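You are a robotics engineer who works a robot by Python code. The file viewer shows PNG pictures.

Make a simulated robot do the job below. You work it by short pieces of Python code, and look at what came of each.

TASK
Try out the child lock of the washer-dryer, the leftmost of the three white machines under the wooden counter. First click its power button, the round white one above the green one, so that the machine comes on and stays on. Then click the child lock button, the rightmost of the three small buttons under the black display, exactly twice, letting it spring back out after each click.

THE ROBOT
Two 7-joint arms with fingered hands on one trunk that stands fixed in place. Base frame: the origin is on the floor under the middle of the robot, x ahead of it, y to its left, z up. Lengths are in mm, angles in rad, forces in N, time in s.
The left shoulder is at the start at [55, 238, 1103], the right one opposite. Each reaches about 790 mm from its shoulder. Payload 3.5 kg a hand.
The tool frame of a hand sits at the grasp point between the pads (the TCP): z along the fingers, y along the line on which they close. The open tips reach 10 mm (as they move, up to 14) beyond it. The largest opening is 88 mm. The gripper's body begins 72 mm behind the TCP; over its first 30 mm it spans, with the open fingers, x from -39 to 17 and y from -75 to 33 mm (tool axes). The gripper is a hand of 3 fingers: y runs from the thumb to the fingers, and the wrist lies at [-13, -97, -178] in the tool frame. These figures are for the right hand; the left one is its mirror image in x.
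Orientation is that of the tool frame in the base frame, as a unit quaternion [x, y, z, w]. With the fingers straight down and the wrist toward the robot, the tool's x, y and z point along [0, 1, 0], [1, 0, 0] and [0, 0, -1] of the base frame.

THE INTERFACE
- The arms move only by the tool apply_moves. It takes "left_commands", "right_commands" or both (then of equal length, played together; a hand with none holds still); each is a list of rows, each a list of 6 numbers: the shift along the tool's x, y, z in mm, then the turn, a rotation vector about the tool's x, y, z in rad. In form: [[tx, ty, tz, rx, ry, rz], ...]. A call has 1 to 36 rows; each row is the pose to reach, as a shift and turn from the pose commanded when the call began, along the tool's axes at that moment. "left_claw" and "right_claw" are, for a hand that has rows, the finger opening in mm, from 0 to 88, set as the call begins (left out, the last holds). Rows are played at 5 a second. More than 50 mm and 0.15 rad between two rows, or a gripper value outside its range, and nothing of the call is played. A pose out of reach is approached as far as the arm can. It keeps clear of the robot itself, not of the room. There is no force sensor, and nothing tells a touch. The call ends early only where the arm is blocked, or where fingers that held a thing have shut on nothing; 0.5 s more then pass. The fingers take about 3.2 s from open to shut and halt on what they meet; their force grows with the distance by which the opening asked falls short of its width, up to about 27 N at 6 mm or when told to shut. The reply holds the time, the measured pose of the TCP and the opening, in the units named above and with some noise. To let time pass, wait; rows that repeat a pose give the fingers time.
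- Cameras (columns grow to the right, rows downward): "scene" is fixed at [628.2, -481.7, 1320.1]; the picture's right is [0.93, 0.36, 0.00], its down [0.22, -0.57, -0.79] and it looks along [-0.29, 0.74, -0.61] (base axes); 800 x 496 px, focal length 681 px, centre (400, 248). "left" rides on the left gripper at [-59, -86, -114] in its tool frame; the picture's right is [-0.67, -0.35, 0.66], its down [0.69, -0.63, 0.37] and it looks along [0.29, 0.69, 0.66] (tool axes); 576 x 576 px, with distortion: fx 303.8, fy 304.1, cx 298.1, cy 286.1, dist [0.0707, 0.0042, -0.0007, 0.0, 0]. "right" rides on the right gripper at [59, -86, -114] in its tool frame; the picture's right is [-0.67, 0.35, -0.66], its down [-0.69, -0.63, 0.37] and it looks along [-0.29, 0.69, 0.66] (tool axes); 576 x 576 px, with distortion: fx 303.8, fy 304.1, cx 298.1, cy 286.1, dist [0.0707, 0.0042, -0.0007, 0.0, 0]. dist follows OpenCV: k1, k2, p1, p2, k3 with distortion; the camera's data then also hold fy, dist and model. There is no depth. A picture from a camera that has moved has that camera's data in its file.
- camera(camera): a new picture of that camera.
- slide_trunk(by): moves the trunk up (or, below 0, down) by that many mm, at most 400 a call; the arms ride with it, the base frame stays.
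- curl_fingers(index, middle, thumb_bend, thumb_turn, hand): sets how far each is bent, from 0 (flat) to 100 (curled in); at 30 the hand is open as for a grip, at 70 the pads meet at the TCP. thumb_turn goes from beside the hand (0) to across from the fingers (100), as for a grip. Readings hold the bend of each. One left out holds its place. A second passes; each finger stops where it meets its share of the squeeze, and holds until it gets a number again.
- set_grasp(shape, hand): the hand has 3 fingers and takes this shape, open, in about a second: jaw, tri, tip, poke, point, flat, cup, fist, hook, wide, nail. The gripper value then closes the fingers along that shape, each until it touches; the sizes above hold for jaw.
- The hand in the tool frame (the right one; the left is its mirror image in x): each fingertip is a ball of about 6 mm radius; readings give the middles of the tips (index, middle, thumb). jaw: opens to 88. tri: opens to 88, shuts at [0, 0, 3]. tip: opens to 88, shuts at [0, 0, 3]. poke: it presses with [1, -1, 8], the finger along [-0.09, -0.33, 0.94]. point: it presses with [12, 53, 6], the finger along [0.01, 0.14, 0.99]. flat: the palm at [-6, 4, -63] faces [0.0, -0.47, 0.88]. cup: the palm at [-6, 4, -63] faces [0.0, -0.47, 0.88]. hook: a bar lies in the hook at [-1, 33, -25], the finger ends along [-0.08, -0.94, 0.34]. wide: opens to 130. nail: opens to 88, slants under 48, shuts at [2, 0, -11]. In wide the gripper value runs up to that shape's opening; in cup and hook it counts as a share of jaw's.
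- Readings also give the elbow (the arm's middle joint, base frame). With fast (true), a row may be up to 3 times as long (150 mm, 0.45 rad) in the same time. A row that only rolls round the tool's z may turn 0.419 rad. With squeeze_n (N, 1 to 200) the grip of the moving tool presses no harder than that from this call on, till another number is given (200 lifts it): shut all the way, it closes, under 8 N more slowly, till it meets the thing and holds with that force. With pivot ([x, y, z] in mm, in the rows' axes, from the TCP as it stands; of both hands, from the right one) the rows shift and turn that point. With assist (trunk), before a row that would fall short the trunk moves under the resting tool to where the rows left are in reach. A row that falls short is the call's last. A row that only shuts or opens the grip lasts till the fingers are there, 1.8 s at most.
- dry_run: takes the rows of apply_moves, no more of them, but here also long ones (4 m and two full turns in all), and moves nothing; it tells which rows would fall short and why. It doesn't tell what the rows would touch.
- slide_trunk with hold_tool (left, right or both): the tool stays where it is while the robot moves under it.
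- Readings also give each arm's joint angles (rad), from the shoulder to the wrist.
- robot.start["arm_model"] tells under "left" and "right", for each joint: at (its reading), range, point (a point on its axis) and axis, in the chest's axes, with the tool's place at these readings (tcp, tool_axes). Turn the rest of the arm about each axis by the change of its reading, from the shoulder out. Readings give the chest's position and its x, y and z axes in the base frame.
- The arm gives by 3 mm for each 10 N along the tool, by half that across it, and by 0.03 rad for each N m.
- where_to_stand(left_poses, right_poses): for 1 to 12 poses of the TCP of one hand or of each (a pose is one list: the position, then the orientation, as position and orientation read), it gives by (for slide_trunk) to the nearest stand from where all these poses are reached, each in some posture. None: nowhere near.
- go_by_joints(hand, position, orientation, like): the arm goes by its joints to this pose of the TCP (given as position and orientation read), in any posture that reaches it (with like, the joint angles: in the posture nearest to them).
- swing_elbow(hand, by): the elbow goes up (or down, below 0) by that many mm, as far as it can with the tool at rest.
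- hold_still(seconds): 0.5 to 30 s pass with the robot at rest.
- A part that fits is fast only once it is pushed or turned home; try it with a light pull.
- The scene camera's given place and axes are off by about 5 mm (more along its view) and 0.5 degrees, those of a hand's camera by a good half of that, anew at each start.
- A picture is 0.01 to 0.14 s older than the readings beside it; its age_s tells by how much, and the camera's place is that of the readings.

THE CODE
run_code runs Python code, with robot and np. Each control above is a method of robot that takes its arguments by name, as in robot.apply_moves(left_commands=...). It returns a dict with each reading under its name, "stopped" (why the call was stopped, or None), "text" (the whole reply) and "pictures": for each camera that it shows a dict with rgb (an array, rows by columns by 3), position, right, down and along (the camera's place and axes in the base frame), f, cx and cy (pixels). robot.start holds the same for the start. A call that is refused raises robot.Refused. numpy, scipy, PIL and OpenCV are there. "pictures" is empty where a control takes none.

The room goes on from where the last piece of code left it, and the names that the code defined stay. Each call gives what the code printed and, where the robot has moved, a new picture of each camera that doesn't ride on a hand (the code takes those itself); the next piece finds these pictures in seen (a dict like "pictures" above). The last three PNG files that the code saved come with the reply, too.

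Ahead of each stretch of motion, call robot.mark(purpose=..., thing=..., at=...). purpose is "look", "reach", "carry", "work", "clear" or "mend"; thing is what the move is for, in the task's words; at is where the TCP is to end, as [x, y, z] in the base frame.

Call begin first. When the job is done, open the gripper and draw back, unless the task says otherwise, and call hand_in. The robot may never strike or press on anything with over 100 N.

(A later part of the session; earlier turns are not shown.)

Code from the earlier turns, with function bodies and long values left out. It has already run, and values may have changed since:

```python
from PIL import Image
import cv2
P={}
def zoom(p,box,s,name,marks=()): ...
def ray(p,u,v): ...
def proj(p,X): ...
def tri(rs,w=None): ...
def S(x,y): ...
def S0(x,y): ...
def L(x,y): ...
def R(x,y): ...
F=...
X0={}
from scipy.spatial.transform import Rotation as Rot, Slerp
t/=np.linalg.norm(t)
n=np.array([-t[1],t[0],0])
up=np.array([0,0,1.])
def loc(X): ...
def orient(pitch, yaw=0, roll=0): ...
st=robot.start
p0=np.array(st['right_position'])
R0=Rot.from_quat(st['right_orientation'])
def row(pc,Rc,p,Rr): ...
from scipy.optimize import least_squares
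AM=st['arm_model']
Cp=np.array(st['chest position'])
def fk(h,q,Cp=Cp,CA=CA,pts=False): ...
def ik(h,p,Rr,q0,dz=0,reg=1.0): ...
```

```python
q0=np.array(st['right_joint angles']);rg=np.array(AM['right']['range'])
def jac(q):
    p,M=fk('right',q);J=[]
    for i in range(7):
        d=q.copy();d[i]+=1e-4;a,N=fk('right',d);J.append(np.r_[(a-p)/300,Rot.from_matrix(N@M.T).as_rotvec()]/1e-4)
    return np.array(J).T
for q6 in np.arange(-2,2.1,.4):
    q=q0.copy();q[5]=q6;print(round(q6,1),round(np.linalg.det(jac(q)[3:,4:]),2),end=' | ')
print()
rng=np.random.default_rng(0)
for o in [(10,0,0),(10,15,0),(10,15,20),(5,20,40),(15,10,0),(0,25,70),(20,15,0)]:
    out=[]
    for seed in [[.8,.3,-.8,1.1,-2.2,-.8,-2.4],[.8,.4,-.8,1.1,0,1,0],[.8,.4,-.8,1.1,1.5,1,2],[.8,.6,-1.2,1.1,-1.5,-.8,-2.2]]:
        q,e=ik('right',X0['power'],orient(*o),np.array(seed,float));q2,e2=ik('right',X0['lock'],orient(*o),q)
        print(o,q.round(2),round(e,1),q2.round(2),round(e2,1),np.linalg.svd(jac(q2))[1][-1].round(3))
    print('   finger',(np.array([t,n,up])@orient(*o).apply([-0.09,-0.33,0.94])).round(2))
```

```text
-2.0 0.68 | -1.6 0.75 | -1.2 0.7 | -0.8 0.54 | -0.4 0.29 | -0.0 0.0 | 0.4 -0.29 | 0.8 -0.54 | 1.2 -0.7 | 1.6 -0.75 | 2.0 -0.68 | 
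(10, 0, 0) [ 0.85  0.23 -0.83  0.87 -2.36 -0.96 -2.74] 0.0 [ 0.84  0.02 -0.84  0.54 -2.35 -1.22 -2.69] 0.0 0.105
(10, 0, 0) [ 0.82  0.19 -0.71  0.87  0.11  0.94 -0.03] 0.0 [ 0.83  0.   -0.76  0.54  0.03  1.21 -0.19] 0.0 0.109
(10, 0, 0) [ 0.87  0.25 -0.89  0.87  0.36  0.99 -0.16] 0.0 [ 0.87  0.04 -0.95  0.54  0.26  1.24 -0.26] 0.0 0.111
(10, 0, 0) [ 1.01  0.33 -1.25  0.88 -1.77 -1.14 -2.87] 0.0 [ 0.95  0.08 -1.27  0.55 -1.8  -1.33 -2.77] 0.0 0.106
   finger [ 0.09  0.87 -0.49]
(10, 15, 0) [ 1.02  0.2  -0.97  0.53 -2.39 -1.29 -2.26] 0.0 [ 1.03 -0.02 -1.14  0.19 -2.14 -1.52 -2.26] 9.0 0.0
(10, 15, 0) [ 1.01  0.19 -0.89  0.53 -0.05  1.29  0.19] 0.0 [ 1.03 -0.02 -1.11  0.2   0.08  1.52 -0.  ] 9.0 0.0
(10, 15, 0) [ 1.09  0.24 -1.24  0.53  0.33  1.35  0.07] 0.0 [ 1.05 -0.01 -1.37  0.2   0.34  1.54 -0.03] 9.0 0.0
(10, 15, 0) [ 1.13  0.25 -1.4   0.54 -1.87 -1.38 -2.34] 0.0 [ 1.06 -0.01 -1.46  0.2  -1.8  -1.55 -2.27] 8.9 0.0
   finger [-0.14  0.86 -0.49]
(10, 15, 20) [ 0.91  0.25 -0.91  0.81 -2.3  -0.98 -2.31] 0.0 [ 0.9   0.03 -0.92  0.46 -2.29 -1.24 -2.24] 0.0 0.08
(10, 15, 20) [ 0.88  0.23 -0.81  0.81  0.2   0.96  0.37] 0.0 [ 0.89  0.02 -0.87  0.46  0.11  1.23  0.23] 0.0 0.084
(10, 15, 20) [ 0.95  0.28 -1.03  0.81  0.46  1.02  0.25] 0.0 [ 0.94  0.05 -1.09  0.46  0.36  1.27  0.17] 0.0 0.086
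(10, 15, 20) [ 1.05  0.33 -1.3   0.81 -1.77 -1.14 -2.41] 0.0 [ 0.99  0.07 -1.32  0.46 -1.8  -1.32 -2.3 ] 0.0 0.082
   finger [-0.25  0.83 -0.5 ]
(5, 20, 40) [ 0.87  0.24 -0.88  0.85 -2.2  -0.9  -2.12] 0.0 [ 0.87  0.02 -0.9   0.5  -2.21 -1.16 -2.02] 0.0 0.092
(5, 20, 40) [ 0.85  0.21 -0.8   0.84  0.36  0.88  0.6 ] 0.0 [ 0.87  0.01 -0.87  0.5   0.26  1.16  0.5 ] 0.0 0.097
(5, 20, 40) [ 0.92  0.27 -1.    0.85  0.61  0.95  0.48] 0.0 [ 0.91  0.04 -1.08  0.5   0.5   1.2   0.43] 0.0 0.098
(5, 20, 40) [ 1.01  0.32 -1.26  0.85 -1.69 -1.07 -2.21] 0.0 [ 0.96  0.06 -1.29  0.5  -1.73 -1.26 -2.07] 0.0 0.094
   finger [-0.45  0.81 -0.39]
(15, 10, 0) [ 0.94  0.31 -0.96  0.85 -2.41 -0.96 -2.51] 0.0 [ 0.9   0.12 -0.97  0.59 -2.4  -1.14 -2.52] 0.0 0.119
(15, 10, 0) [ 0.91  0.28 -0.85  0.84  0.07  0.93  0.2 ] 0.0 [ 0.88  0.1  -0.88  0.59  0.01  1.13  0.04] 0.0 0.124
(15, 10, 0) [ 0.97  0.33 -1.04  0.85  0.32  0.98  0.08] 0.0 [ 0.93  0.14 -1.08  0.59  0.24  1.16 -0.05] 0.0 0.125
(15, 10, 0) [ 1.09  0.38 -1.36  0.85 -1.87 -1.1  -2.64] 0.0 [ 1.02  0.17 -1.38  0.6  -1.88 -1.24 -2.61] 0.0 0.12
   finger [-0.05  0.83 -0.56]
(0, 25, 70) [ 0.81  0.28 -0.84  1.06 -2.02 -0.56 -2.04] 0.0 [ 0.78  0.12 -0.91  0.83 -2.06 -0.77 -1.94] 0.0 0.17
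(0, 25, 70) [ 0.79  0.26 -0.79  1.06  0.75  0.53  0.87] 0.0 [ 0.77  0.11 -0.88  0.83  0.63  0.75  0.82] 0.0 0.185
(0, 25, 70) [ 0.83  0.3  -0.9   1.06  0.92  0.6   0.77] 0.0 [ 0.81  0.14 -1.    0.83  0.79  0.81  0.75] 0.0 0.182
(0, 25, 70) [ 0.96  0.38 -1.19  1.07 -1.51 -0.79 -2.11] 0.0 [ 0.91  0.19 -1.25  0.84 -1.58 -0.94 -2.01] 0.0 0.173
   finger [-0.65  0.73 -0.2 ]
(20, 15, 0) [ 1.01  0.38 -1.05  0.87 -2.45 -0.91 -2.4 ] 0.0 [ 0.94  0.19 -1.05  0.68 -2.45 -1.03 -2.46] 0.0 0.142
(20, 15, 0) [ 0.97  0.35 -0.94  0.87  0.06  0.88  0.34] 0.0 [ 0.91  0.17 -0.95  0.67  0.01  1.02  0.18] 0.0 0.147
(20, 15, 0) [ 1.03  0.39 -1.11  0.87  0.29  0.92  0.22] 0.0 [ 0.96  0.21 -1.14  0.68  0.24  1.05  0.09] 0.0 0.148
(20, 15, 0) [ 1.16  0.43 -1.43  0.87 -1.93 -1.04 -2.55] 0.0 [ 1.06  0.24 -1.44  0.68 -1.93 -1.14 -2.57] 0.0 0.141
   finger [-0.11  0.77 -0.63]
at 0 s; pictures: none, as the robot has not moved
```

```python
B=np.array([t,n,up])
for o in [(12,3,10),(10,5,20)]:
  Rr=orient(*o);pre=X0['power']-80*n
  print(o,(B@Rr.apply([-0.09,-0.33,0.94])).round(2))
  for seed in [[.8,.3,-.9,1.1,-2.2,-.8,-2.4],[.8,.4,-.9,1.1,0,1,0]]:
    q,e=ik('right',pre,Rr,np.array(seed,float));print(q.round(2),e, ik('right',X0['lock'],Rr,q)[0].round(2))
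    for s in np.linspace(0,1,9):
        p,M,pp=fk('right',q0+s*(q-q0),pts=True)
        print('  ',round(s,2),p.round(0),loc(p),'z',M[:,2].round(2),'y',M[:,1].round(2),'elbow',pp[3].round(0),'wrist',pp[5].round(0))
  print(robot.where_to_stand(right_poses=[list(X)+list(Rr.as_quat()) for X in [pre,X0['power'],X0['lock']]])['text'])
```

```text
(12, 3, 10) [-0.01  0.85 -0.53]
[ 0.6   0.44 -0.79  1.33 -2.3  -0.76 -2.8 ] 0.005583842761105136 [ 0.8   0.05 -0.84  0.66 -2.32 -1.08 -2.65]
   0.0 [ 459. -149. 1036.] [  18.3 -251.7  224. ] z [ 0.  0. -1.] y [1. 0. 0.] elbow [ 294. -441. 1200.] wrist [ 362. -162. 1214.]
   0.12 [ 496.  -98. 1013.] [   8.1 -189.1  200.3] z [ 0.03  0.11 -0.99] y [0.97 0.25 0.06] elbow [ 317. -429. 1162.] wrist [ 400. -155. 1182.]
   0.25 [526. -51. 989.] [  -4.9 -134.8  176.9] z [ 0.06  0.26 -0.96] y [0.89 0.43 0.17] elbow [ 333. -417. 1118.] wrist [ 435. -150. 1141.]
   0.38 [550. -12. 967.] [-16.2 -90.8 154.7] z [ 0.1   0.42 -0.9 ] y [0.79 0.52 0.33] elbow [ 339. -405. 1069.] wrist [ 463. -147. 1092.]
   0.5 [569.  14. 945.] [-21.9 -58.7 132.6] z [ 0.16  0.58 -0.8 ] y [0.69 0.51 0.51] elbow [ 334. -393. 1018.] wrist [ 482. -147. 1033.]
   0.62 [583.  26. 921.] [-20.7 -40.2 108.2] z [ 0.25  0.71 -0.66] y [0.59 0.43 0.68] elbow [ 320. -379.  968.] wrist [ 491. -148.  969.]
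   0.75 [590.  23. 891.] [-13.5 -36.9  78.8] z [ 0.37  0.78 -0.5 ] y [0.5  0.29 0.82] elbow [ 295. -364.  920.] wrist [ 487. -151.  898.]
   0.88 [587.   8. 855.] [ -4.6 -50.1  42.6] z [ 0.51  0.79 -0.35] y [0.39 0.15 0.91] elbow [ 262. -347.  877.] wrist [ 468. -154.  826.]
   1.0 [569. -16. 812.] [  0. -80.  -0.] z [ 0.66  0.72 -0.21] y [0.27 0.03 0.96] elbow [ 221. -328.  842.] wrist [ 434. -156.  754.]
[ 0.56  0.38 -0.69  1.33  0.29  0.72  0.06] 0.005791109641815308 [ 0.79  0.03 -0.77  0.66  0.16  1.07 -0.06]
   0.0 [ 459. -149. 1036.] [  18.3 -251.7  224. ] z [ 0.  0. -1.] y [1. 0. 0.] elbow [ 294. -441. 1200.] wrist [ 362. -162. 1214.]
   0.12 [426. -95. 991.] [ -43.2 -237.3  178.3] z [-0.36  0.33 -0.87] y [ 0.9  -0.12 -0.42] elbow [ 318. -428. 1161.] wrist [ 400. -153. 1184.]
   0.25 [396. -41. 975.] [-103.5 -221.1  162.8] z [-0.57  0.63 -0.53] y [ 0.57 -0.16 -0.81] elbow [ 334. -415. 1115.] wrist [ 434. -147. 1144.]
   0.38 [384.   6. 983.] [-145.1 -196.5  170.5] z [-0.52  0.85 -0.09] y [ 0.04 -0.07 -1.  ] elbow [ 340. -402. 1064.] wrist [ 462. -144. 1095.]
   0.5 [401.  38. 998.] [-156.1 -162.4  185.3] z [-0.23  0.93  0.27] y [-0.52  0.12 -0.85] elbow [ 334. -389. 1010.] wrist [ 482. -144. 1037.]
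   0.62 [444.  49. 999.] [-134.5 -123.6  186.9] z [0.18 0.9  0.4 ] y [-0.88  0.33 -0.34] elbow [ 317. -374.  958.] wrist [ 492. -146.  973.]
   0.75 [499.  41. 971.] [-89.8 -90.1 159. ] z [0.53 0.8  0.28] y [-0.84  0.43  0.33] elbow [ 290. -357.  910.] wrist [ 488. -150.  902.]
   0.88 [547.  16. 908.] [-38.8 -72.9  95.2] z [0.69 0.73 0.02] y [-0.38  0.34  0.86] elbow [ 254. -339.  867.] wrist [ 470. -154.  828.]
   1.0 [569. -16. 812.] [  0. -80.  -0.] z [ 0.66  0.72 -0.21] y [0.27 0.03 0.96] elbow [ 210. -318.  833.] wrist [ 434. -156.  754.]
by: -100.0
(10, 5, 20) [-0.1   0.86 -0.5 ]
[ 0.58  0.4  -0.77  1.33 -2.23 -0.77 -2.73] 0.005243170784354669 [ 0.8   0.02 -0.82  0.63 -2.25 -1.11 -2.53]
   0.0 [ 459. -149. 1036.] [  18.3 -251.7  224. ] z [ 0.  0. -1.] y [1. 0. 0.] elbow [ 294. -441. 1200.] wrist [ 362. -162. 1214.]
   0.12 [ 494.  -96. 1012.] [   5.1 -189.   199.1] z [ 0.02  0.12 -0.99] y [0.97 0.24 0.05] elbow [ 318. -428. 1162.] wrist [ 400. -154. 1182.]
   0.25 [522. -46. 988.] [ -11.2 -134.5  175.2] z [ 0.04  0.28 -0.96] y [0.89 0.42 0.16] elbow [ 334. -416. 1116.] wrist [ 434. -148. 1140.]
   0.38 [544.  -6. 966.] [-25.2 -90.3 153.5] z [ 0.06  0.45 -0.89] y [0.81 0.5  0.31] elbow [ 340. -403. 1066.] wrist [ 462. -144. 1090.]
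   0.5 [562.  22. 945.] [-32.4 -57.9 132.7] z [ 0.11  0.62 -0.78] y [0.73 0.48 0.49] elbow [ 335. -390. 1013.] wrist [ 481. -143. 1031.]
   0.62 [577.  34. 922.] [-30.7 -38.9 109.7] z [ 0.19  0.75 -0.63] y [0.65 0.38 0.66] elbow [ 319. -375.  961.] wrist [ 489. -144.  965.]
   0.75 [586.  30. 894.] [-21.3 -35.3  81.1] z [ 0.31  0.83 -0.46] y [0.58 0.22 0.79] elbow [ 293. -359.  913.] wrist [ 484. -145.  895.]
   0.88 [585.  12. 857.] [ -8.7 -48.8  44.4] z [ 0.47  0.83 -0.3 ] y [0.48 0.05 0.87] elbow [ 257. -341.  871.] wrist [ 464. -147.  821.]
   1.0 [569. -16. 812.] [  0. -80.  -0.] z [ 0.64  0.75 -0.17] y [ 0.37 -0.1   0.93] elbow [ 215. -320.  836.] wrist [ 428. -148.  749.]
[ 0.54  0.35 -0.68  1.32  0.37  0.72  0.12] 0.00616008737162507 [ 0.79  0.01 -0.77  0.63  0.23  1.1   0.03]
   0.0 [ 459. -149. 1036.] [  18.3 -251.7  224. ] z [ 0.  0. -1.] y [1. 0. 0.] elbow [ 294. -441. 1200.] wrist [ 362. -162. 1214.]
   0.12 [424. -94. 990.] [ -46.2 -237.9  177.7] z [-0.37  0.33 -0.87] y [ 0.89 -0.13 -0.43] elbow [ 319. -427. 1160.] wrist [ 400. -153. 1183.]
   0.25 [391. -38. 976.] [-109.1 -222.3  163.5] z [-0.58  0.64 -0.5 ] y [ 0.54 -0.16 -0.83] elbow [ 335. -414. 1113.] wrist [ 434. -146. 1142.]
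   0.38 [378.  10. 986.] [-151.8 -197.8  173.9] z [-0.52  0.85 -0.05] y [-0.01 -0.07 -1.  ] elbow [ 341. -400. 1060.] wrist [ 462. -141. 1093.]
   0.5 [ 396.   42. 1004.] [-161.9 -163.   191.1] z [-0.22  0.93  0.3 ] y [-0.58  0.12 -0.8 ] elbow [ 334. -386. 1006.] wrist [ 481. -140. 1035.]
   0.62 [ 441.   52. 1006.] [-138.1 -123.4  193.6] z [0.2  0.89 0.41] y [-0.91  0.32 -0.25] elbow [ 316. -370.  953.] wrist [ 490. -141.  969.]
   0.75 [499.  42. 977.] [-91.  -89.3 164.8] z [0.53 0.8  0.27] y [-0.81  0.39  0.44] elbow [ 288. -352.  904.] wrist [ 485. -144.  898.]
   0.88 [547.  17. 911.] [-38.6 -72.1  98.4] z [0.67 0.74 0.02] y [-0.29  0.24  0.93] elbow [ 249. -333.  861.] wrist [ 465. -147.  823.]
   1.0 [569. -16. 812.] [  0. -80.  -0.] z [ 0.64  0.75 -0.17] y [ 0.37 -0.1   0.93] elbow [ 204. -310.  828.] wrist [ 428. -148.  749.]
by: -100.0
at 0 s; pictures: scene
```

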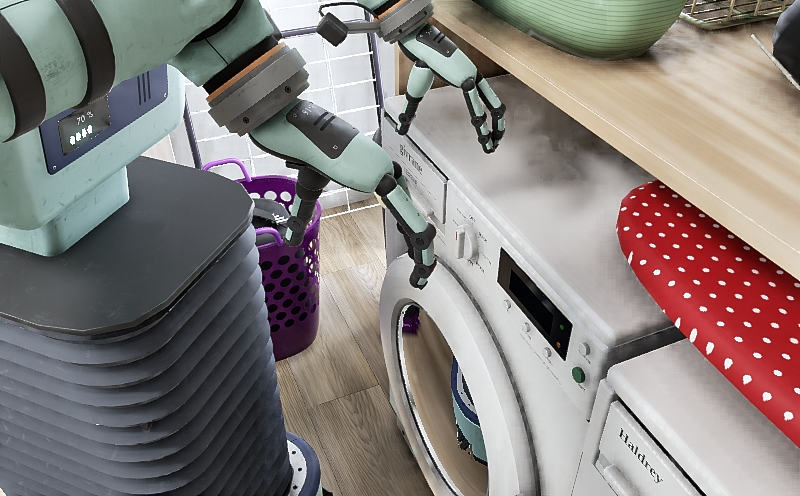

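```python
for o in [(10,0,0),(12,3,10),(15,0,0),(15,5,0),(15,10,0),(20,5,0),(20,10,10),(15,10,20),(10,15,40),(5,20,60),(25,5,0)]:
    Rr=orient(*o)
    res=[robot.where_to_stand(right_poses=[list(X)+list(Rr.as_quat()) for X in XX])['text'] for XX in [[X0['power']-80*n],[X0['power']],[X0['lock']-40*n],[X0['lock']]]]
    print(o,(B@Rr.apply([-0.09,-0.33,0.94])).round(2),res)
```

```text
(10, 0, 0) [ 0.09  0.87 -0.49] ['by: -100.0', 'by: -100.0', 'by: -100.0', 'by: -100.0']
(12, 3, 10) [-0.01  0.85 -0.53] ['by: -100.0', 'by: -100.0', 'by: -100.0', 'by: -100.0']
(15, 0, 0) [ 0.09  0.82 -0.56] ['by: -100.0', 'by: -100.0', 'by: -100.0', 'by: -100.0']
(15, 5, 0) [ 0.02  0.83 -0.56] ['by: -100.0', 'by: -100.0', 'by: -100.0', 'by: -100.0']
(15, 10, 0) [-0.05  0.83 -0.56] ['by: -100.0', 'by: -100.0', 'by: -100.0', 'by: -100.0']
(20, 5, 0) [ 0.02  0.78 -0.63] ['by: -100.0', 'by: -100.0', 'by: -100.0', 'by: -100.0']
(20, 10, 10) [-0.1   0.76 -0.64] ['by: -100.0', 'by: -100.0', 'by: -100.0', 'by: -100.0']
(15, 10, 20) [-0.17  0.8  -0.57] ['by: -100.0', 'by: -100.0', 'by: -100.0', 'by: -100.0']
(10, 15, 40) [-0.36  0.81 -0.47] ['by: -100.0', 'by: -100.0', 'by: -100.0', 'by: -100.0']
(5, 20, 60) [-0.54  0.78 -0.32] ['by: -100.0', 'by: -100.0', 'by: -100.0', 'by: -100.0']
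(25, 5, 0) [ 0.03  0.72 -0.7 ] ['by: 0.0', 'by: -100.0', 'by: -100.0', 'by: -100.0']
at 0 s; pictures: scene
```

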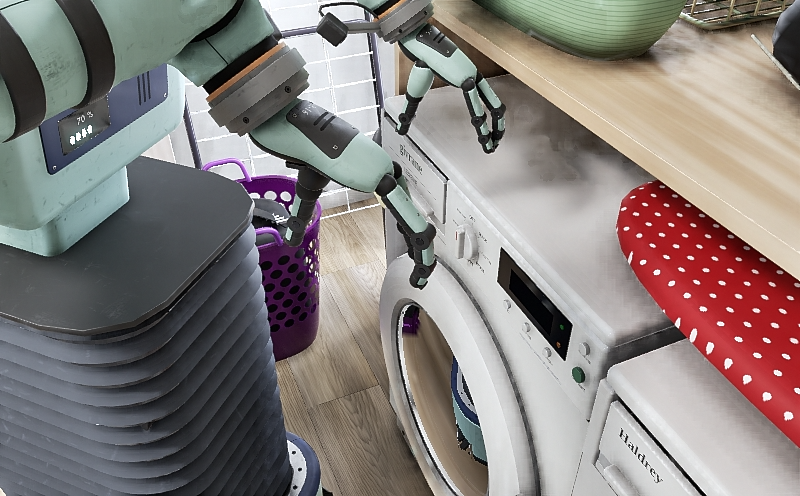

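```python
print(robot.dry_run(left_commands=[[0,0,-50,0,0,0],[0,0,-100,0,0,0],[0,0,-130,0,0,0]])['text'])
for dz in [-100,-130]:
  for o in [(5,3,10),(10,3,10),(10,5,0)]:
    Rr=orient(*o)
    for seed in [[.9,.5,-1,1.3,-2.2,-.8,-2.4],[.9,.5,-1,1.3,0,1,0]]:
        q,e=ik('right',X0['power']-80*n,Rr,np.array(seed,float),dz);q2,e2=ik('right',X0['lock'],Rr,q,dz);q3,e3=ik('right',X0['power'],Rr,q,dz)
        print(dz,o,q.round(2),q3.round(2),q2.round(2),round(e2,1))
for o in [(5,3,10),(10,3,10),(10,5,0)]:
    Rr=orient(*o);print(o,robot.where_to_stand(right_poses=[list(X)+list(Rr.as_quat()) for X in [X0['power']-80*n,X0['power']+15*n,X0['lock']+15*n,X0['lock']-100*n]])['text'])
```

```text
every row is in reach
left fingertips at the last pose, as now bent (base frame): [[484.0, 130.0, 1106.0], [485.0, 144.0, 1105.0], [385.0, 135.0, 1107.0]]
-100 (5, 3, 10) [ 0.62  0.48 -0.7   1.58 -2.21 -0.63 -2.95] [ 0.83  0.31 -0.75  1.24 -2.22 -0.71 -2.87] [ 0.76  0.18 -0.81  1.11 -2.25 -0.86 -2.87] 0.0
-100 (5, 3, 10) [ 0.57  0.41 -0.6   1.58  0.42  0.56  0.03] [ 0.79  0.26 -0.64  1.24  0.38  0.65  0.04] [ 0.72  0.13 -0.7   1.11  0.28  0.82 -0.08] 0.0
-100 (10, 3, 10) [ 0.57  0.45 -0.61  1.65 -2.37 -0.42 -2.95] [ 0.78  0.3  -0.65  1.32 -2.37 -0.5  -2.9 ] [ 0.7   0.18 -0.72  1.21 -2.4  -0.65 -2.91] 0.0
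-100 (10, 3, 10) [ 0.54  0.41 -0.55  1.65  0.41  0.38  0.11] [ 0.76  0.26 -0.59  1.32  0.38  0.47  0.1 ] [ 0.68  0.14 -0.65  1.21  0.28  0.62 -0.02] 0.0
-100 (10, 5, 0) [ 0.69  0.6  -0.77  1.6  -2.3  -0.57 -2.93] [ 0.9   0.42 -0.82  1.26 -2.31 -0.64 -2.85] [ 0.81  0.28 -0.87  1.17 -2.34 -0.76 -2.9 ] 0.0
-100 (10, 5, 0) [ 0.64  0.54 -0.67  1.59  0.36  0.52  0.09] [ 0.85  0.37 -0.73  1.26  0.32  0.6   0.09] [ 0.77  0.23 -0.77  1.16  0.24  0.72 -0.04] 0.0
-130 (5, 3, 10) [ 0.59  0.45 -0.6   1.67 -2.32 -0.47 -2.95] [ 0.81  0.3  -0.64  1.34 -2.33 -0.56 -2.89] [ 0.72  0.17 -0.71  1.24 -2.37 -0.71 -2.91] 0.0
-130 (5, 3, 10) [ 0.56  0.4  -0.54  1.66  0.42  0.44  0.08] [ 0.78  0.26 -0.58  1.33  0.38  0.53  0.07] [ 0.69  0.14 -0.64  1.23  0.28  0.68 -0.04] 0.0
-130 (10, 3, 10) [ 0.56  0.42 -0.53  1.73 -2.45 -0.28 -2.95] [ 0.77  0.29 -0.58  1.41 -2.45 -0.36 -2.91] [ 0.68  0.17 -0.64  1.33 -2.49 -0.51 -2.95] 0.0
-130 (10, 3, 10) [ 0.54  0.4  -0.5   1.73  0.4   0.26  0.18] [ 0.76  0.26 -0.53  1.41  0.36  0.34  0.16] [ 0.66  0.13 -0.59  1.33  0.27  0.49  0.03] 0.0
-130 (10, 5, 0) [ 0.69  0.6  -0.7   1.68 -2.33 -0.46 -2.95] [ 0.9   0.43 -0.77  1.35 -2.34 -0.53 -2.88] [ 0.8   0.3  -0.81  1.29 -2.38 -0.63 -2.95] 0.0
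-130 (10, 5, 0) [ 0.65  0.54 -0.62  1.67  0.38  0.41  0.14] [ 0.86  0.38 -0.68  1.35  0.34  0.49  0.13] [ 0.76  0.25 -0.72  1.28  0.26  0.59 -0.  ] 0.0
(5, 3, 10) by: -100.0
(10, 3, 10) by: -100.0
(10, 5, 0) by: -100.0
at 0 s; pictures: scene
```

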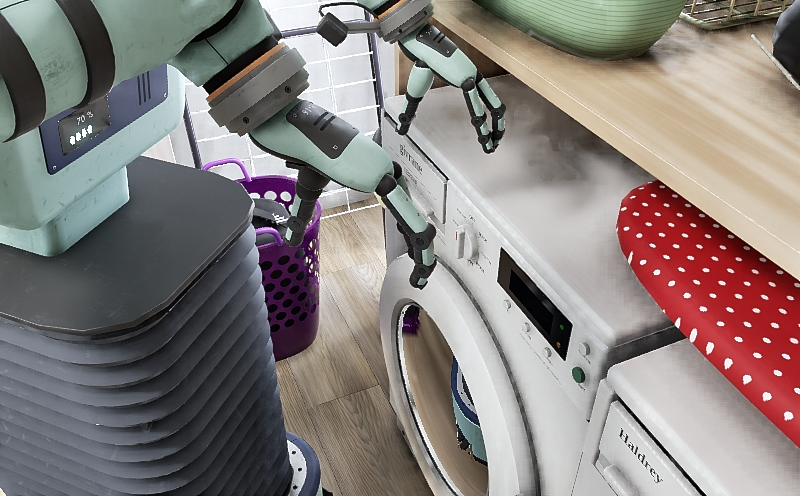

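```python
pre=X0['power']-90*n
robot.mark(purpose='reach',thing='power button',at=[float(v) for v in pre.round(0)])
r=robot.slide_trunk(by=-100,hold_tool='left');print(r['text'])
r=robot.set_grasp(shape='poke',hand='right');print(r['text'])
```

```text
time: 2.2
left_position: [435.3, 134.4, 978.6]
left_orientation: [0.707, 0.707, 0.0, 0.0]
left_width: 87.8
left_shape: jaw
left_bend: [30.0, 30.0, 30.0, 97.0]
left_fingertips: [[-5.4, 49.3, 1.9], [9.0, 50.3, 1.9], [0.1, -49.4, 1.1]]
left_joint angles: [-0.421, 2.405, 1.477, 2.257, 2.176, -1.665, 1.972]
left_elbow: [262.6, 425.5, 1161.2]
right_position: [461.3, -149.6, 936.2]
right_orientation: [0.706, 0.708, 0.002, -0.001]
right_width: 87.7
right_shape: jaw
right_bend: [30.0, 30.0, 30.0, 97.0]
right_fingertips: [[4.8, 48.6, 2.0], [-9.4, 49.7, 2.9], [0.3, -49.9, 1.6]]
right_joint angles: [2.079, 1.386, -1.136, 2.428, -2.328, 1.908, -2.218]
right_elbow: [326.5, -447.5, 1095.5]
trunk travel left (down, up): [-80.0, 374.0]
chest position: [81.1, -2.2, 985.2]
chest axes: [[0.9328, 0.0003, -0.3605], [0.0, 1.0, 0.0008], [0.3605, -0.0008, 0.9328]]
time: 3.8
left_position: [434.6, 134.6, 977.5]
left_orientation: [0.707, 0.707, -0.001, -0.001]
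left_width: 87.8
left_shape: jaw
left_bend: [30.0, 30.0, 30.0, 97.0]
left_fingertips: [[-5.4, 49.3, 1.9], [9.0, 50.3, 1.9], [0.1, -49.4, 1.1]]
left_joint angles: [-0.422, 2.407, 1.475, 2.258, 2.175, -1.663, 1.972]
left_elbow: [262.6, 425.5, 1161.2]
right_position: [461.4, -150.3, 934.9]
right_orientation: [0.706, 0.708, 0.002, -0.001]
right_width: 0.0
right_shape: poke
right_bend: [69.0, 90.0, 100.0, 92.0]
right_fingertips: [[1.3, 3.3, 3.7], [-8.1, -3.3, -35.6], [9.6, 0.3, -31.7]]
right_joint angles: [2.077, 1.388, -1.136, 2.426, -2.328, 1.904, -2.22]
right_elbow: [325.5, -449.8, 1093.2]
trunk travel left (down, up): [-80.0, 374.0]
chest position: [81.4, -1.7, 985.1]
chest axes: [[0.9326, 0.0001, -0.3608], [0.0, 1.0, 0.0004], [0.3608, -0.0003, 0.9326]]
at 4 s; pictures: scene
```

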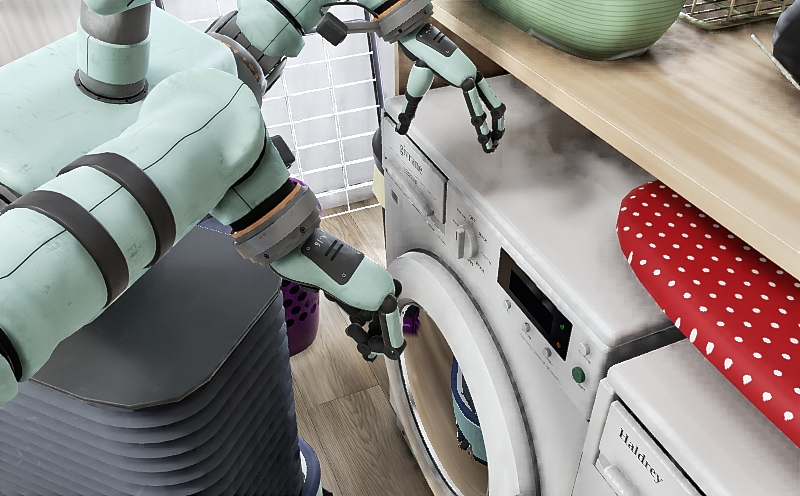

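```python
cur=r
Cp=np.array(cur['chest position']);CA=np.array(cur['chest axes']).T
fk.__defaults__=(Cp,CA,False)
q0=np.array(cur['right_joint angles']);p0=np.array(cur['right_position']);R0=Rot.from_quat(cur['right_orientation'])
print(fk('right',q0)[0],p0)
P1=robot.camera(camera='right')['pictures']['right']
Image.fromarray(P1['rgb']).resize((1152,1152),Image.BICUBIC).save('r.png')
for o in [(0,10,0),(5,15,0),(0,12,10)]:
  Rr=orient(*o);pre=X0['power']-100*n
  print(o,(B@Rr.apply([-0.09,-0.33,0.94])).round(2))
  print(robot.dry_run(right_commands=[row(p0,R0,X,Rr) for X in [pre,X0['power'],X0['lock']]])['text'])
  for seed in [[1.1,.6,-.9,1.6,-2.1,-.8,-2.4],[1.1,.6,-.9,1.6,0,1,0]]:
    q,e=ik('right',pre,Rr,np.array(seed,float));print(q.round(2),round(e,1), ik('right',X0['power'],Rr,q)[0].round(2),ik('right',X0['lock'],Rr,q)[0].round(2))
    if o==(0,10,0):
      for s in np.linspace(0,1,9):
        p,M,pp=fk('right',q0+s*(q-q0),pts=True)
        print('  ',round(s,2),p.round(0),loc(p),'z',M[:,2].round(2),'y',M[:,1].round(2),'elbow',pp[3].round(0),'wrist',pp[5].round(0))
  print(robot.where_to_stand(right_poses=[list(X)+list(Rr.as_quat()) for X in [pre,X0['power'],X0['lock']]])['text'])
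```

```text
[ 459.04224157 -151.58285267  937.79028808] [ 461.4 -150.3  934.9]
(0, 10, 0) [-0.07  0.94 -0.33]
right hand would fall short: row 1, 2, 3 (row 1: joint 4, 5 at its end (1 is at the shoulder); short by 170.0 mm and 1.553 rad; another posture of the arm reaches the last pose; with assist the robot looks for a place from which the rows are in reach)
right fingertips at the last pose, as now bent (base frame): [[587.0, 84.0, 756.0], [573.0, 46.0, 749.0], [560.0, 59.0, 753.0]]
[ 0.76  0.72 -0.79  1.74 -2.21 -0.83 -2.88] 0.0 [ 1.01  0.49 -0.85  1.37 -2.23 -0.86 -2.8 ] [ 0.93  0.35 -0.91  1.25 -2.26 -0.98 -2.84]
   0.0 [ 459. -152.  938.] [  20.1 -253.   125.3] z [ 0.01  0.01 -1.  ] y [1.   0.   0.01] elbow [ 327. -450. 1094.] wrist [ 361. -165. 1115.]
   0.12 [ 490. -101.  917.] [   5.1 -195.7  104.5] z [ 0.03  0.1  -0.99] y [0.95 0.29 0.05] elbow [ 350. -442. 1062.] wrist [ 396. -159. 1087.]
   0.25 [511. -52. 898.] [ -14.3 -146.3   85.7] z [ 0.05  0.24 -0.97] y [0.84 0.51 0.17] elbow [ 366. -435. 1023.] wrist [ 428. -156. 1052.]
   0.38 [527. -12. 884.] [ -32.7 -106.5   71.4] z [ 0.07  0.42 -0.91] y [0.7  0.63 0.34] elbow [ 374. -429.  978.] wrist [ 455. -155. 1009.]
   0.5 [539.  17. 874.] [-44.5 -77.7  61.3] z [ 0.11  0.6  -0.79] y [0.56 0.62 0.55] elbow [ 373. -423.  931.] wrist [ 476. -156.  959.]
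   0.62 [550.  30. 865.] [-46.1 -61.   52.8] z [ 0.18  0.75 -0.63] y [0.43 0.52 0.74] elbow [ 362. -417.  883.] wrist [ 488. -160.  903.]
   0.75 [559.  25. 854.] [-36.8 -58.1  42. ] z [ 0.28  0.86 -0.43] y [0.3  0.35 0.89] elbow [ 341. -411.  836.] wrist [ 491. -166.  843.]
   0.88 [562.   4. 838.] [-19.5 -70.7  25.1] z [ 0.42  0.88 -0.21] y [0.16 0.16 0.97] elbow [ 311. -404.  793.] wrist [ 482. -173.  780.]
   1.0 [554. -30. 812.] [   0. -100.   -0.] z [0.58 0.81 0.  ] y [0. 0. 1.] elbow [ 273. -395.  755.] wrist [ 461. -182.  716.]
[ 0.69  0.64 -0.67  1.74  0.33  0.75 -0.01] 0.0 [ 0.95  0.43 -0.74  1.36  0.29  0.8   0.01] [ 0.88  0.3  -0.8   1.25  0.19  0.93 -0.11]
   0.0 [ 459. -152.  938.] [  20.1 -253.   125.3] z [ 0.01  0.01 -1.  ] y [1.   0.   0.01] elbow [ 327. -450. 1094.] wrist [ 361. -165. 1115.]
   0.12 [ 419. -107.  893.] [ -39.7 -250.9   80.3] z [-0.38  0.27 -0.89] y [ 0.9  -0.1  -0.41] elbow [ 352. -440. 1060.] wrist [ 396. -158. 1088.]
   0.25 [378. -63. 878.] [-100.3 -249.1   65.7] z [-0.64  0.53 -0.57] y [ 0.59 -0.14 -0.79] elbow [ 369. -432. 1018.] wrist [ 427. -153. 1053.]
   0.38 [353. -23. 890.] [-145.9 -238.5   77.4] z [-0.66  0.73 -0.14] y [ 0.08 -0.11 -0.99] elbow [ 377. -424.  970.] wrist [ 454. -151. 1011.]
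   0.5 [358.   7. 914.] [-164.2 -214.4  101.4] z [-0.45  0.86  0.24] y [-0.48 -0.01 -0.88] elbow [ 375. -417.  919.] wrist [ 475. -151.  962.]
   0.62 [393.  22. 931.] [-150.5 -179.1  118.9] z [-0.08  0.9   0.44] y [-0.89  0.13 -0.43] elbow [ 361. -410.  868.] wrist [ 488. -155.  906.]
   0.75 [449.  20. 925.] [-109.6 -140.7  112.6] z [0.29 0.87 0.4 ] y [-0.95  0.22  0.2 ] elbow [ 335. -402.  818.] wrist [ 491. -162.  845.]
   0.88 [509.   1. 885.] [ -54.2 -110.9   72.9] z [0.52 0.83 0.21] y [-0.61  0.19  0.77] elbow [ 300. -393.  774.] wrist [ 483. -171.  781.]
   1.0 [554. -30. 812.] [   0. -100.   -0.] z [0.58 0.81 0.  ] y [0. 0. 1.] elbow [ 256. -382.  737.] wrist [ 461. -182.  716.]
by: 0.0
(5, 15, 0) [-0.15  0.9  -0.41]
right hand would fall short: row 1, 2, 3 (row 1: joint 4, 5 at its end (1 is at the shoulder); short by 168.0 mm and 1.501 rad; another posture of the arm reaches the last pose; with assist the robot looks for a place from which the rows are in reach)
right fingertips at the last pose, as now bent (base frame): [[587.0, 84.0, 755.0], [575.0, 45.0, 752.0], [562.0, 57.0, 756.0]]
[ 0.83  0.81 -0.84  1.76 -2.22 -0.77 -2.79] 0.0 [ 1.07  0.57 -0.92  1.39 -2.25 -0.8  -2.71] [ 0.98  0.43 -0.97  1.3  -2.28 -0.89 -2.78]
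[ 0.76  0.74 -0.73  1.76  0.36  0.7   0.1 ] 0.0 [ 1.01  0.52 -0.81  1.39  0.32  0.74  0.14] [ 0.93  0.38 -0.86  1.3   0.24  0.84  0.01]
by: 0.0
(0, 12, 10) [-0.16  0.93 -0.34]
right hand would fall short: row 1, 2, 3 (row 1: joint 4, 5 at its end (1 is at the shoulder); short by 167.0 mm and 1.484 rad; another posture of the arm reaches the last pose; with assist the robot looks for a place from which the rows are in reach)
right fingertips at the last pose, as now bent (base frame): [[588.0, 83.0, 756.0], [573.0, 46.0, 748.0], [561.0, 58.0, 755.0]]
[ 0.73  0.69 -0.78  1.76 -2.12 -0.79 -2.83] 0.0 [ 0.98  0.47 -0.83  1.4  -2.15 -0.82 -2.76] [ 0.91  0.33 -0.9   1.28 -2.19 -0.95 -2.78]
[ 0.67  0.62 -0.66  1.76  0.44  0.71  0.06] 0.0 [ 0.93  0.41 -0.72  1.39  0.41  0.75  0.08] [ 0.86  0.28 -0.79  1.27  0.3   0.9  -0.03]
by: 0.0
at 4 s; pictures: scene, r.png
```

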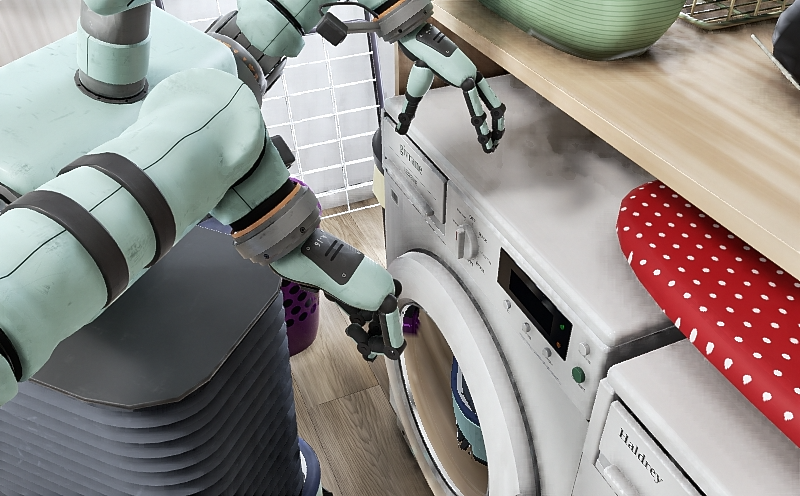

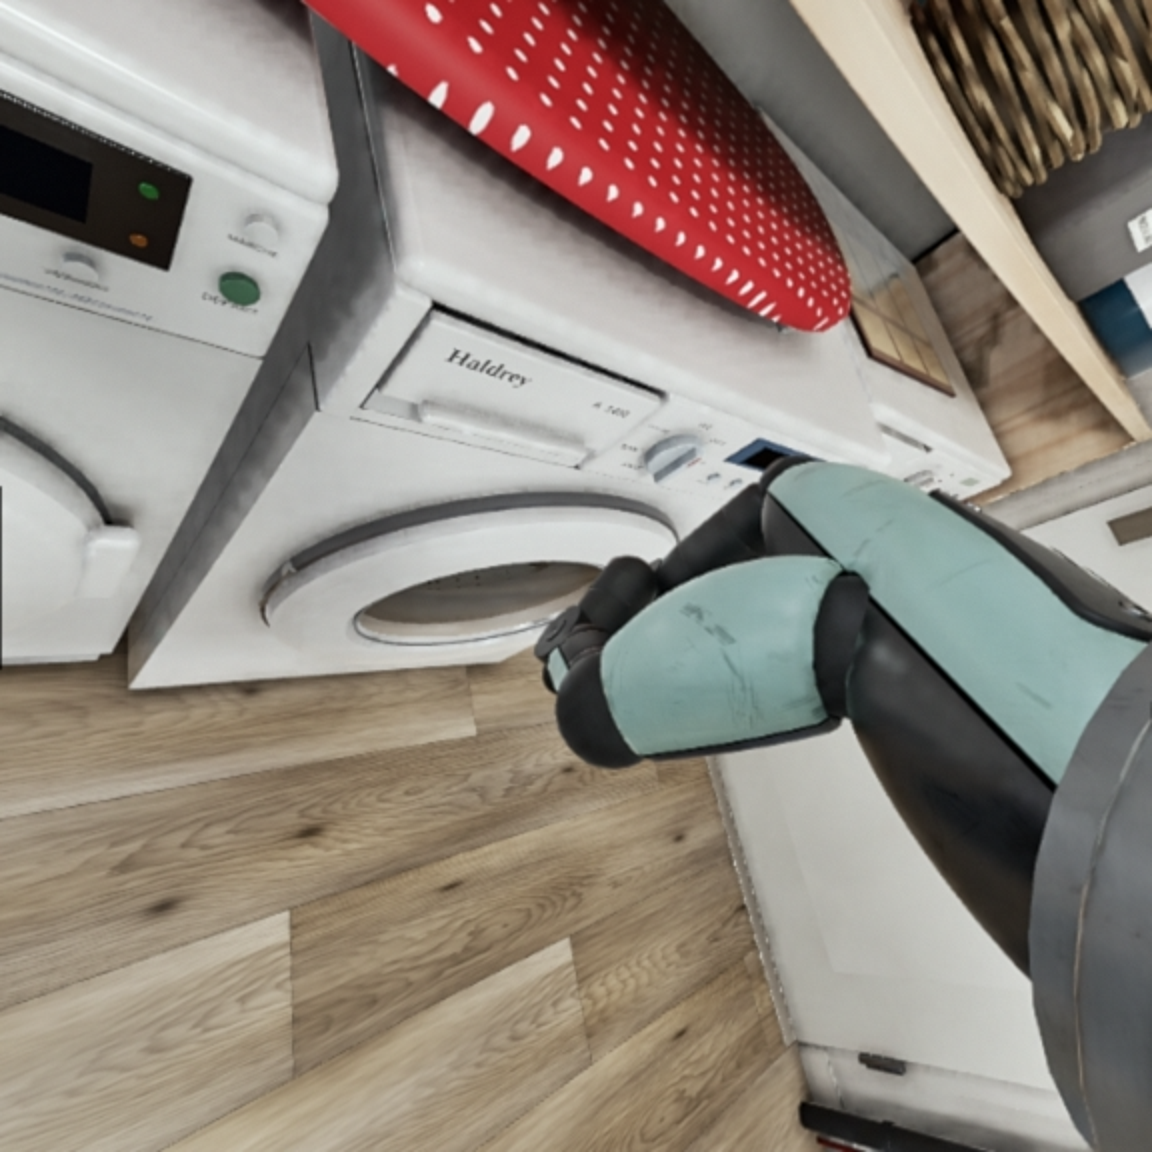

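```python
RP=orient(2,14,0);pre=X0['power']-100*n
q,e=ik('right',pre,RP,np.array([1.1,.6,-.9,1.6,-2.1,-.8,-2.4]));print(q.round(2),e)
print(max(loc(fk('right',q0+s*(q-q0))[0])[1] for s in np.linspace(0,1,21)))
robot.mark(purpose='reach',thing='power button',at=[float(v) for v in pre.round(0)])
cur=robot.go_by_joints(hand='right',position=[float(v) for v in pre],orientation=[float(v) for v in RP.as_quat()],like=[float(v) for v in q]);print(cur['stopped'],cur['text'])
def snap():
    return {c:robot.camera(camera=c)['pictures'][c] for c in ['scene','left','right']}
P2=snap()
Image.fromarray(P2['right']['rgb']).resize((1152,1152),Image.BICUBIC).save('r.png')
Image.fromarray(P2['left']['rgb']).resize((1152,1152),Image.BICUBIC).save('l.png')
```

```text
[ 0.81  0.77 -0.84  1.73 -2.21 -0.83 -2.79] 0.003983616922737526
-58.6
Traceback (most recent call last):
  File "code12", line 6, in <module>
    cur=robot.go_by_joints(hand='right',position=[float(v) for v in pre],orientation=[float(v) for v in RP.as_quat()],like=[float(v) for v in q]);print(cur['stopped'],cur['text'])
Refused: it found no way there; nothing moved
at 4 s; pictures: scene
```

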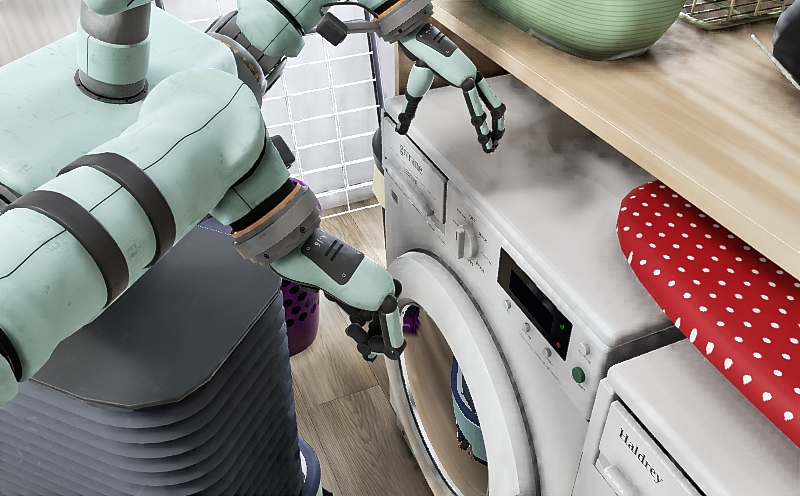

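```python
def snap():
    return {c:robot.camera(camera=c)['pictures'][c] for c in ['scene','left','right']}
def jpath(q0,q,pend,N=16):
    off=p0-fk('right',q0)[0];off1=pend-fk('right',q)[0];out=[]
    for s in np.linspace(0,1,N+1)[1:]:
        p,M=fk('right',q0+s*(q-q0));out.append((p+off*(1-s)+off1*s,Rot.from_matrix(M)))
    return out
for o in [(2,14,0),(5,15,20),(5,20,40),(0,20,60),(10,20,0)]:
    Rr=orient(*o)
    for seed in [[1.1,.6,-.9,1.6,-2.1,-.8,-2.4],[1.3,.9,-1.3,1.6,-1.7,-1,-2.4]]:
        q,e=ik('right',pre,Rr,np.array(seed))
        path=jpath(q0,q,pre)+[(X,Rr) for X in [X0['power'],X0['power']-30*n,X0['lock']-30*n,X0['lock'],X0['lock']-100*n]]
        print(o,(B@Rr.apply([-0.09,-0.33,0.94])).round(2),q.round(2),robot.dry_run(right_commands=[row(p0,R0,a,b) for a,b in path])['text'].split('\n')[0])
```

```text
(2, 14, 0) [-0.14  0.92 -0.36] [ 0.81  0.77 -0.84  1.73 -2.21 -0.83 -2.79] every row is in reach
(2, 14, 0) [-0.14  0.92 -0.36] [ 1.08  0.92 -1.24  1.74 -1.73 -1.12 -2.95] every row is in reach
(5, 15, 20) [-0.26  0.87 -0.42] [ 0.69  0.7  -0.72  1.86 -2.04 -0.58 -2.87] every row is in reach
(5, 15, 20) [-0.26  0.87 -0.42] [ 1.17  0.96 -1.39  1.87 -1.32 -1.18 -2.95] every row is in reach
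(5, 20, 40) [-0.45  0.81 -0.39] [ 0.89  0.88 -1.02  1.95 -1.34 -0.81 -2.95] every row is in reach
(5, 20, 40) [-0.45  0.81 -0.39] [ 1.08  0.96 -1.27  1.95 -1.17 -1.04 -2.87] every row is in reach
(0, 20, 60) [-0.55  0.8  -0.24] [ 0.82  0.82 -0.96  2.01 -1.04 -0.84 -2.95] every row is in reach
(0, 20, 60) [-0.55  0.8  -0.24] [ 1.05  0.93 -1.24  2.02 -0.91 -1.11 -2.77] every row is in reach
(10, 20, 0) [-0.21  0.85 -0.49] [ 0.91  0.89 -0.92  1.77 -2.24 -0.74 -2.68] every row is in reach
(10, 20, 0) [-0.21  0.85 -0.49] [ 1.2   1.01 -1.33  1.77 -1.77 -1.01 -2.86] every row is in reach
at 4 s; pictures: scene
```

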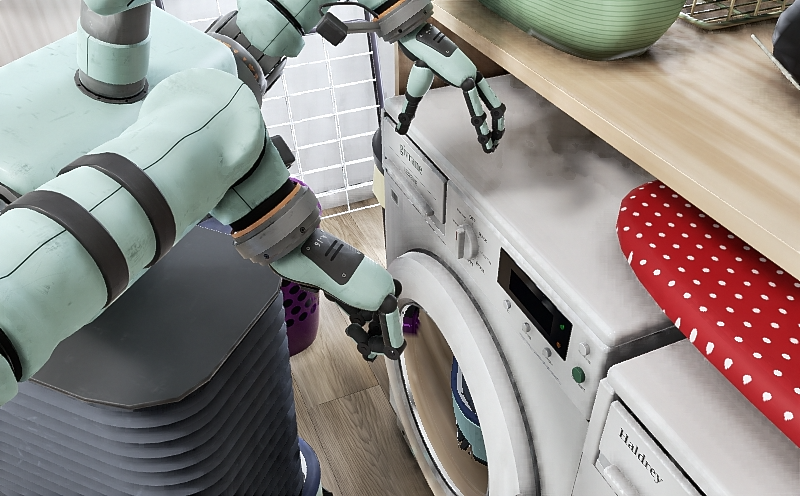

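```python
RP=orient(2,14,0);pre=X0['power']-70*n
q,e=ik('right',pre,RP,np.array([1.1,.6,-.9,1.6,-2.1,-.8,-2.4]))
def ease(N,a=.2):
    u=(np.arange(N)+.5)/N;v=np.minimum(1,np.minimum(u,1-u)/a);return np.cumsum(v)/v.sum()
def mk(w,N=20):
    off=p0-fk('right',q0)[0];off1=pre-fk('right',q)[0];out=[]
    for s in ease(N):
        p,M=fk('right',q0+s*(q-q0));p=p+off*(1-s)+off1*s
        out.append((w*p+(1-w)*(p0+s*(pre-p0)),Rot.from_matrix(M)))
    return out
for w in [0,.3,.6,1]:
    path=mk(w);full=path+[(X,RP) for X in [X0['power'],X0['power']-30*n,X0['lock']-30*n,X0['lock'],X0['lock']-120*n]]
    print(w,max(loc(a)[1] for a,b in path),max((path[i][1].inv()*path[i+1][1]).magnitude() for i in range(len(path)-1)),robot.dry_run(right_commands=[row(p0,R0,a,b) for a,b in full])['text'].split('\n')[0])
```

```text
0 -70.0 0.1455029485237379 every row is in reach
0.3 -70.0 0.1455029485237379 every row is in reach
0.6 -64.1 0.1455029485237379 every row is in reach
1 -35.9 0.1455029485237379 every row is in reach
at 4 s; pictures: scene
```

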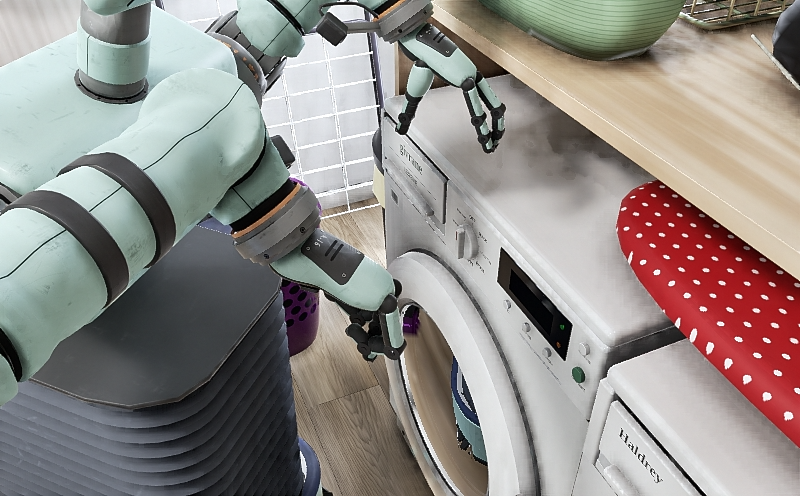

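```python
path=mk(.3,N=21)
robot.mark(purpose='reach',thing='power button',at=[float(v) for v in pre.round(0)])
cur=robot.apply_moves(right_commands=[[float(v) for v in row(p0,R0,a,b)] for a,b in path]);print(cur['stopped'],cur['text'])
print(pre,RP.as_quat())
P2=snap()
Image.fromarray(P2['right']['rgb']).resize((1152,1152),Image.BICUBIC).save('r.png')
Image.fromarray(P2['left']['rgb']).resize((1152,1152),Image.BICUBIC).save('l.png')
```

```text
None time: 9.1
left_position: [434.7, 134.8, 977.2]
left_orientation: [0.707, 0.707, -0.001, -0.001]
left_width: 87.8
left_shape: jaw
left_bend: [30.0, 30.0, 30.0, 97.0]
left_fingertips: [[-5.4, 49.3, 1.9], [9.0, 50.3, 1.9], [0.1, -49.4, 1.1]]
left_joint angles: [-0.417, 2.405, 1.477, 2.258, 2.18, -1.667, 1.974]
left_elbow: [258.5, 425.3, 1160.0]
right_position: [576.7, -10.0, 812.7]
right_orientation: [0.196, 0.695, 0.665, 0.189]
right_width: 0.0
right_shape: poke
right_bend: [71.0, 93.0, 100.0, 100.0]
right_fingertips: [[2.7, 0.1, 3.2], [-8.1, -3.1, -40.3], [5.2, -1.7, -34.0]]
right_joint angles: [0.89, 0.726, -0.871, 1.665, -2.187, -0.817, -2.813]
right_elbow: [305.2, -385.3, 773.3]
right joints allow a turn about the tool's z of: [0.873, -1.222]
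trunk travel left (down, up): [-80.0, 374.0]
chest position: [82.9, 0.1, 984.3]
chest axes: [[0.932, 0.0001, -0.3625], [0.0, 1.0, 0.0002], [0.3625, -0.0002, 0.932]]
[575.94681027  -9.37773653 812.47864631] [0.1964564  0.69199323 0.66825009 0.18971574]
at 9 s; pictures: scene, r.png, l.png
```

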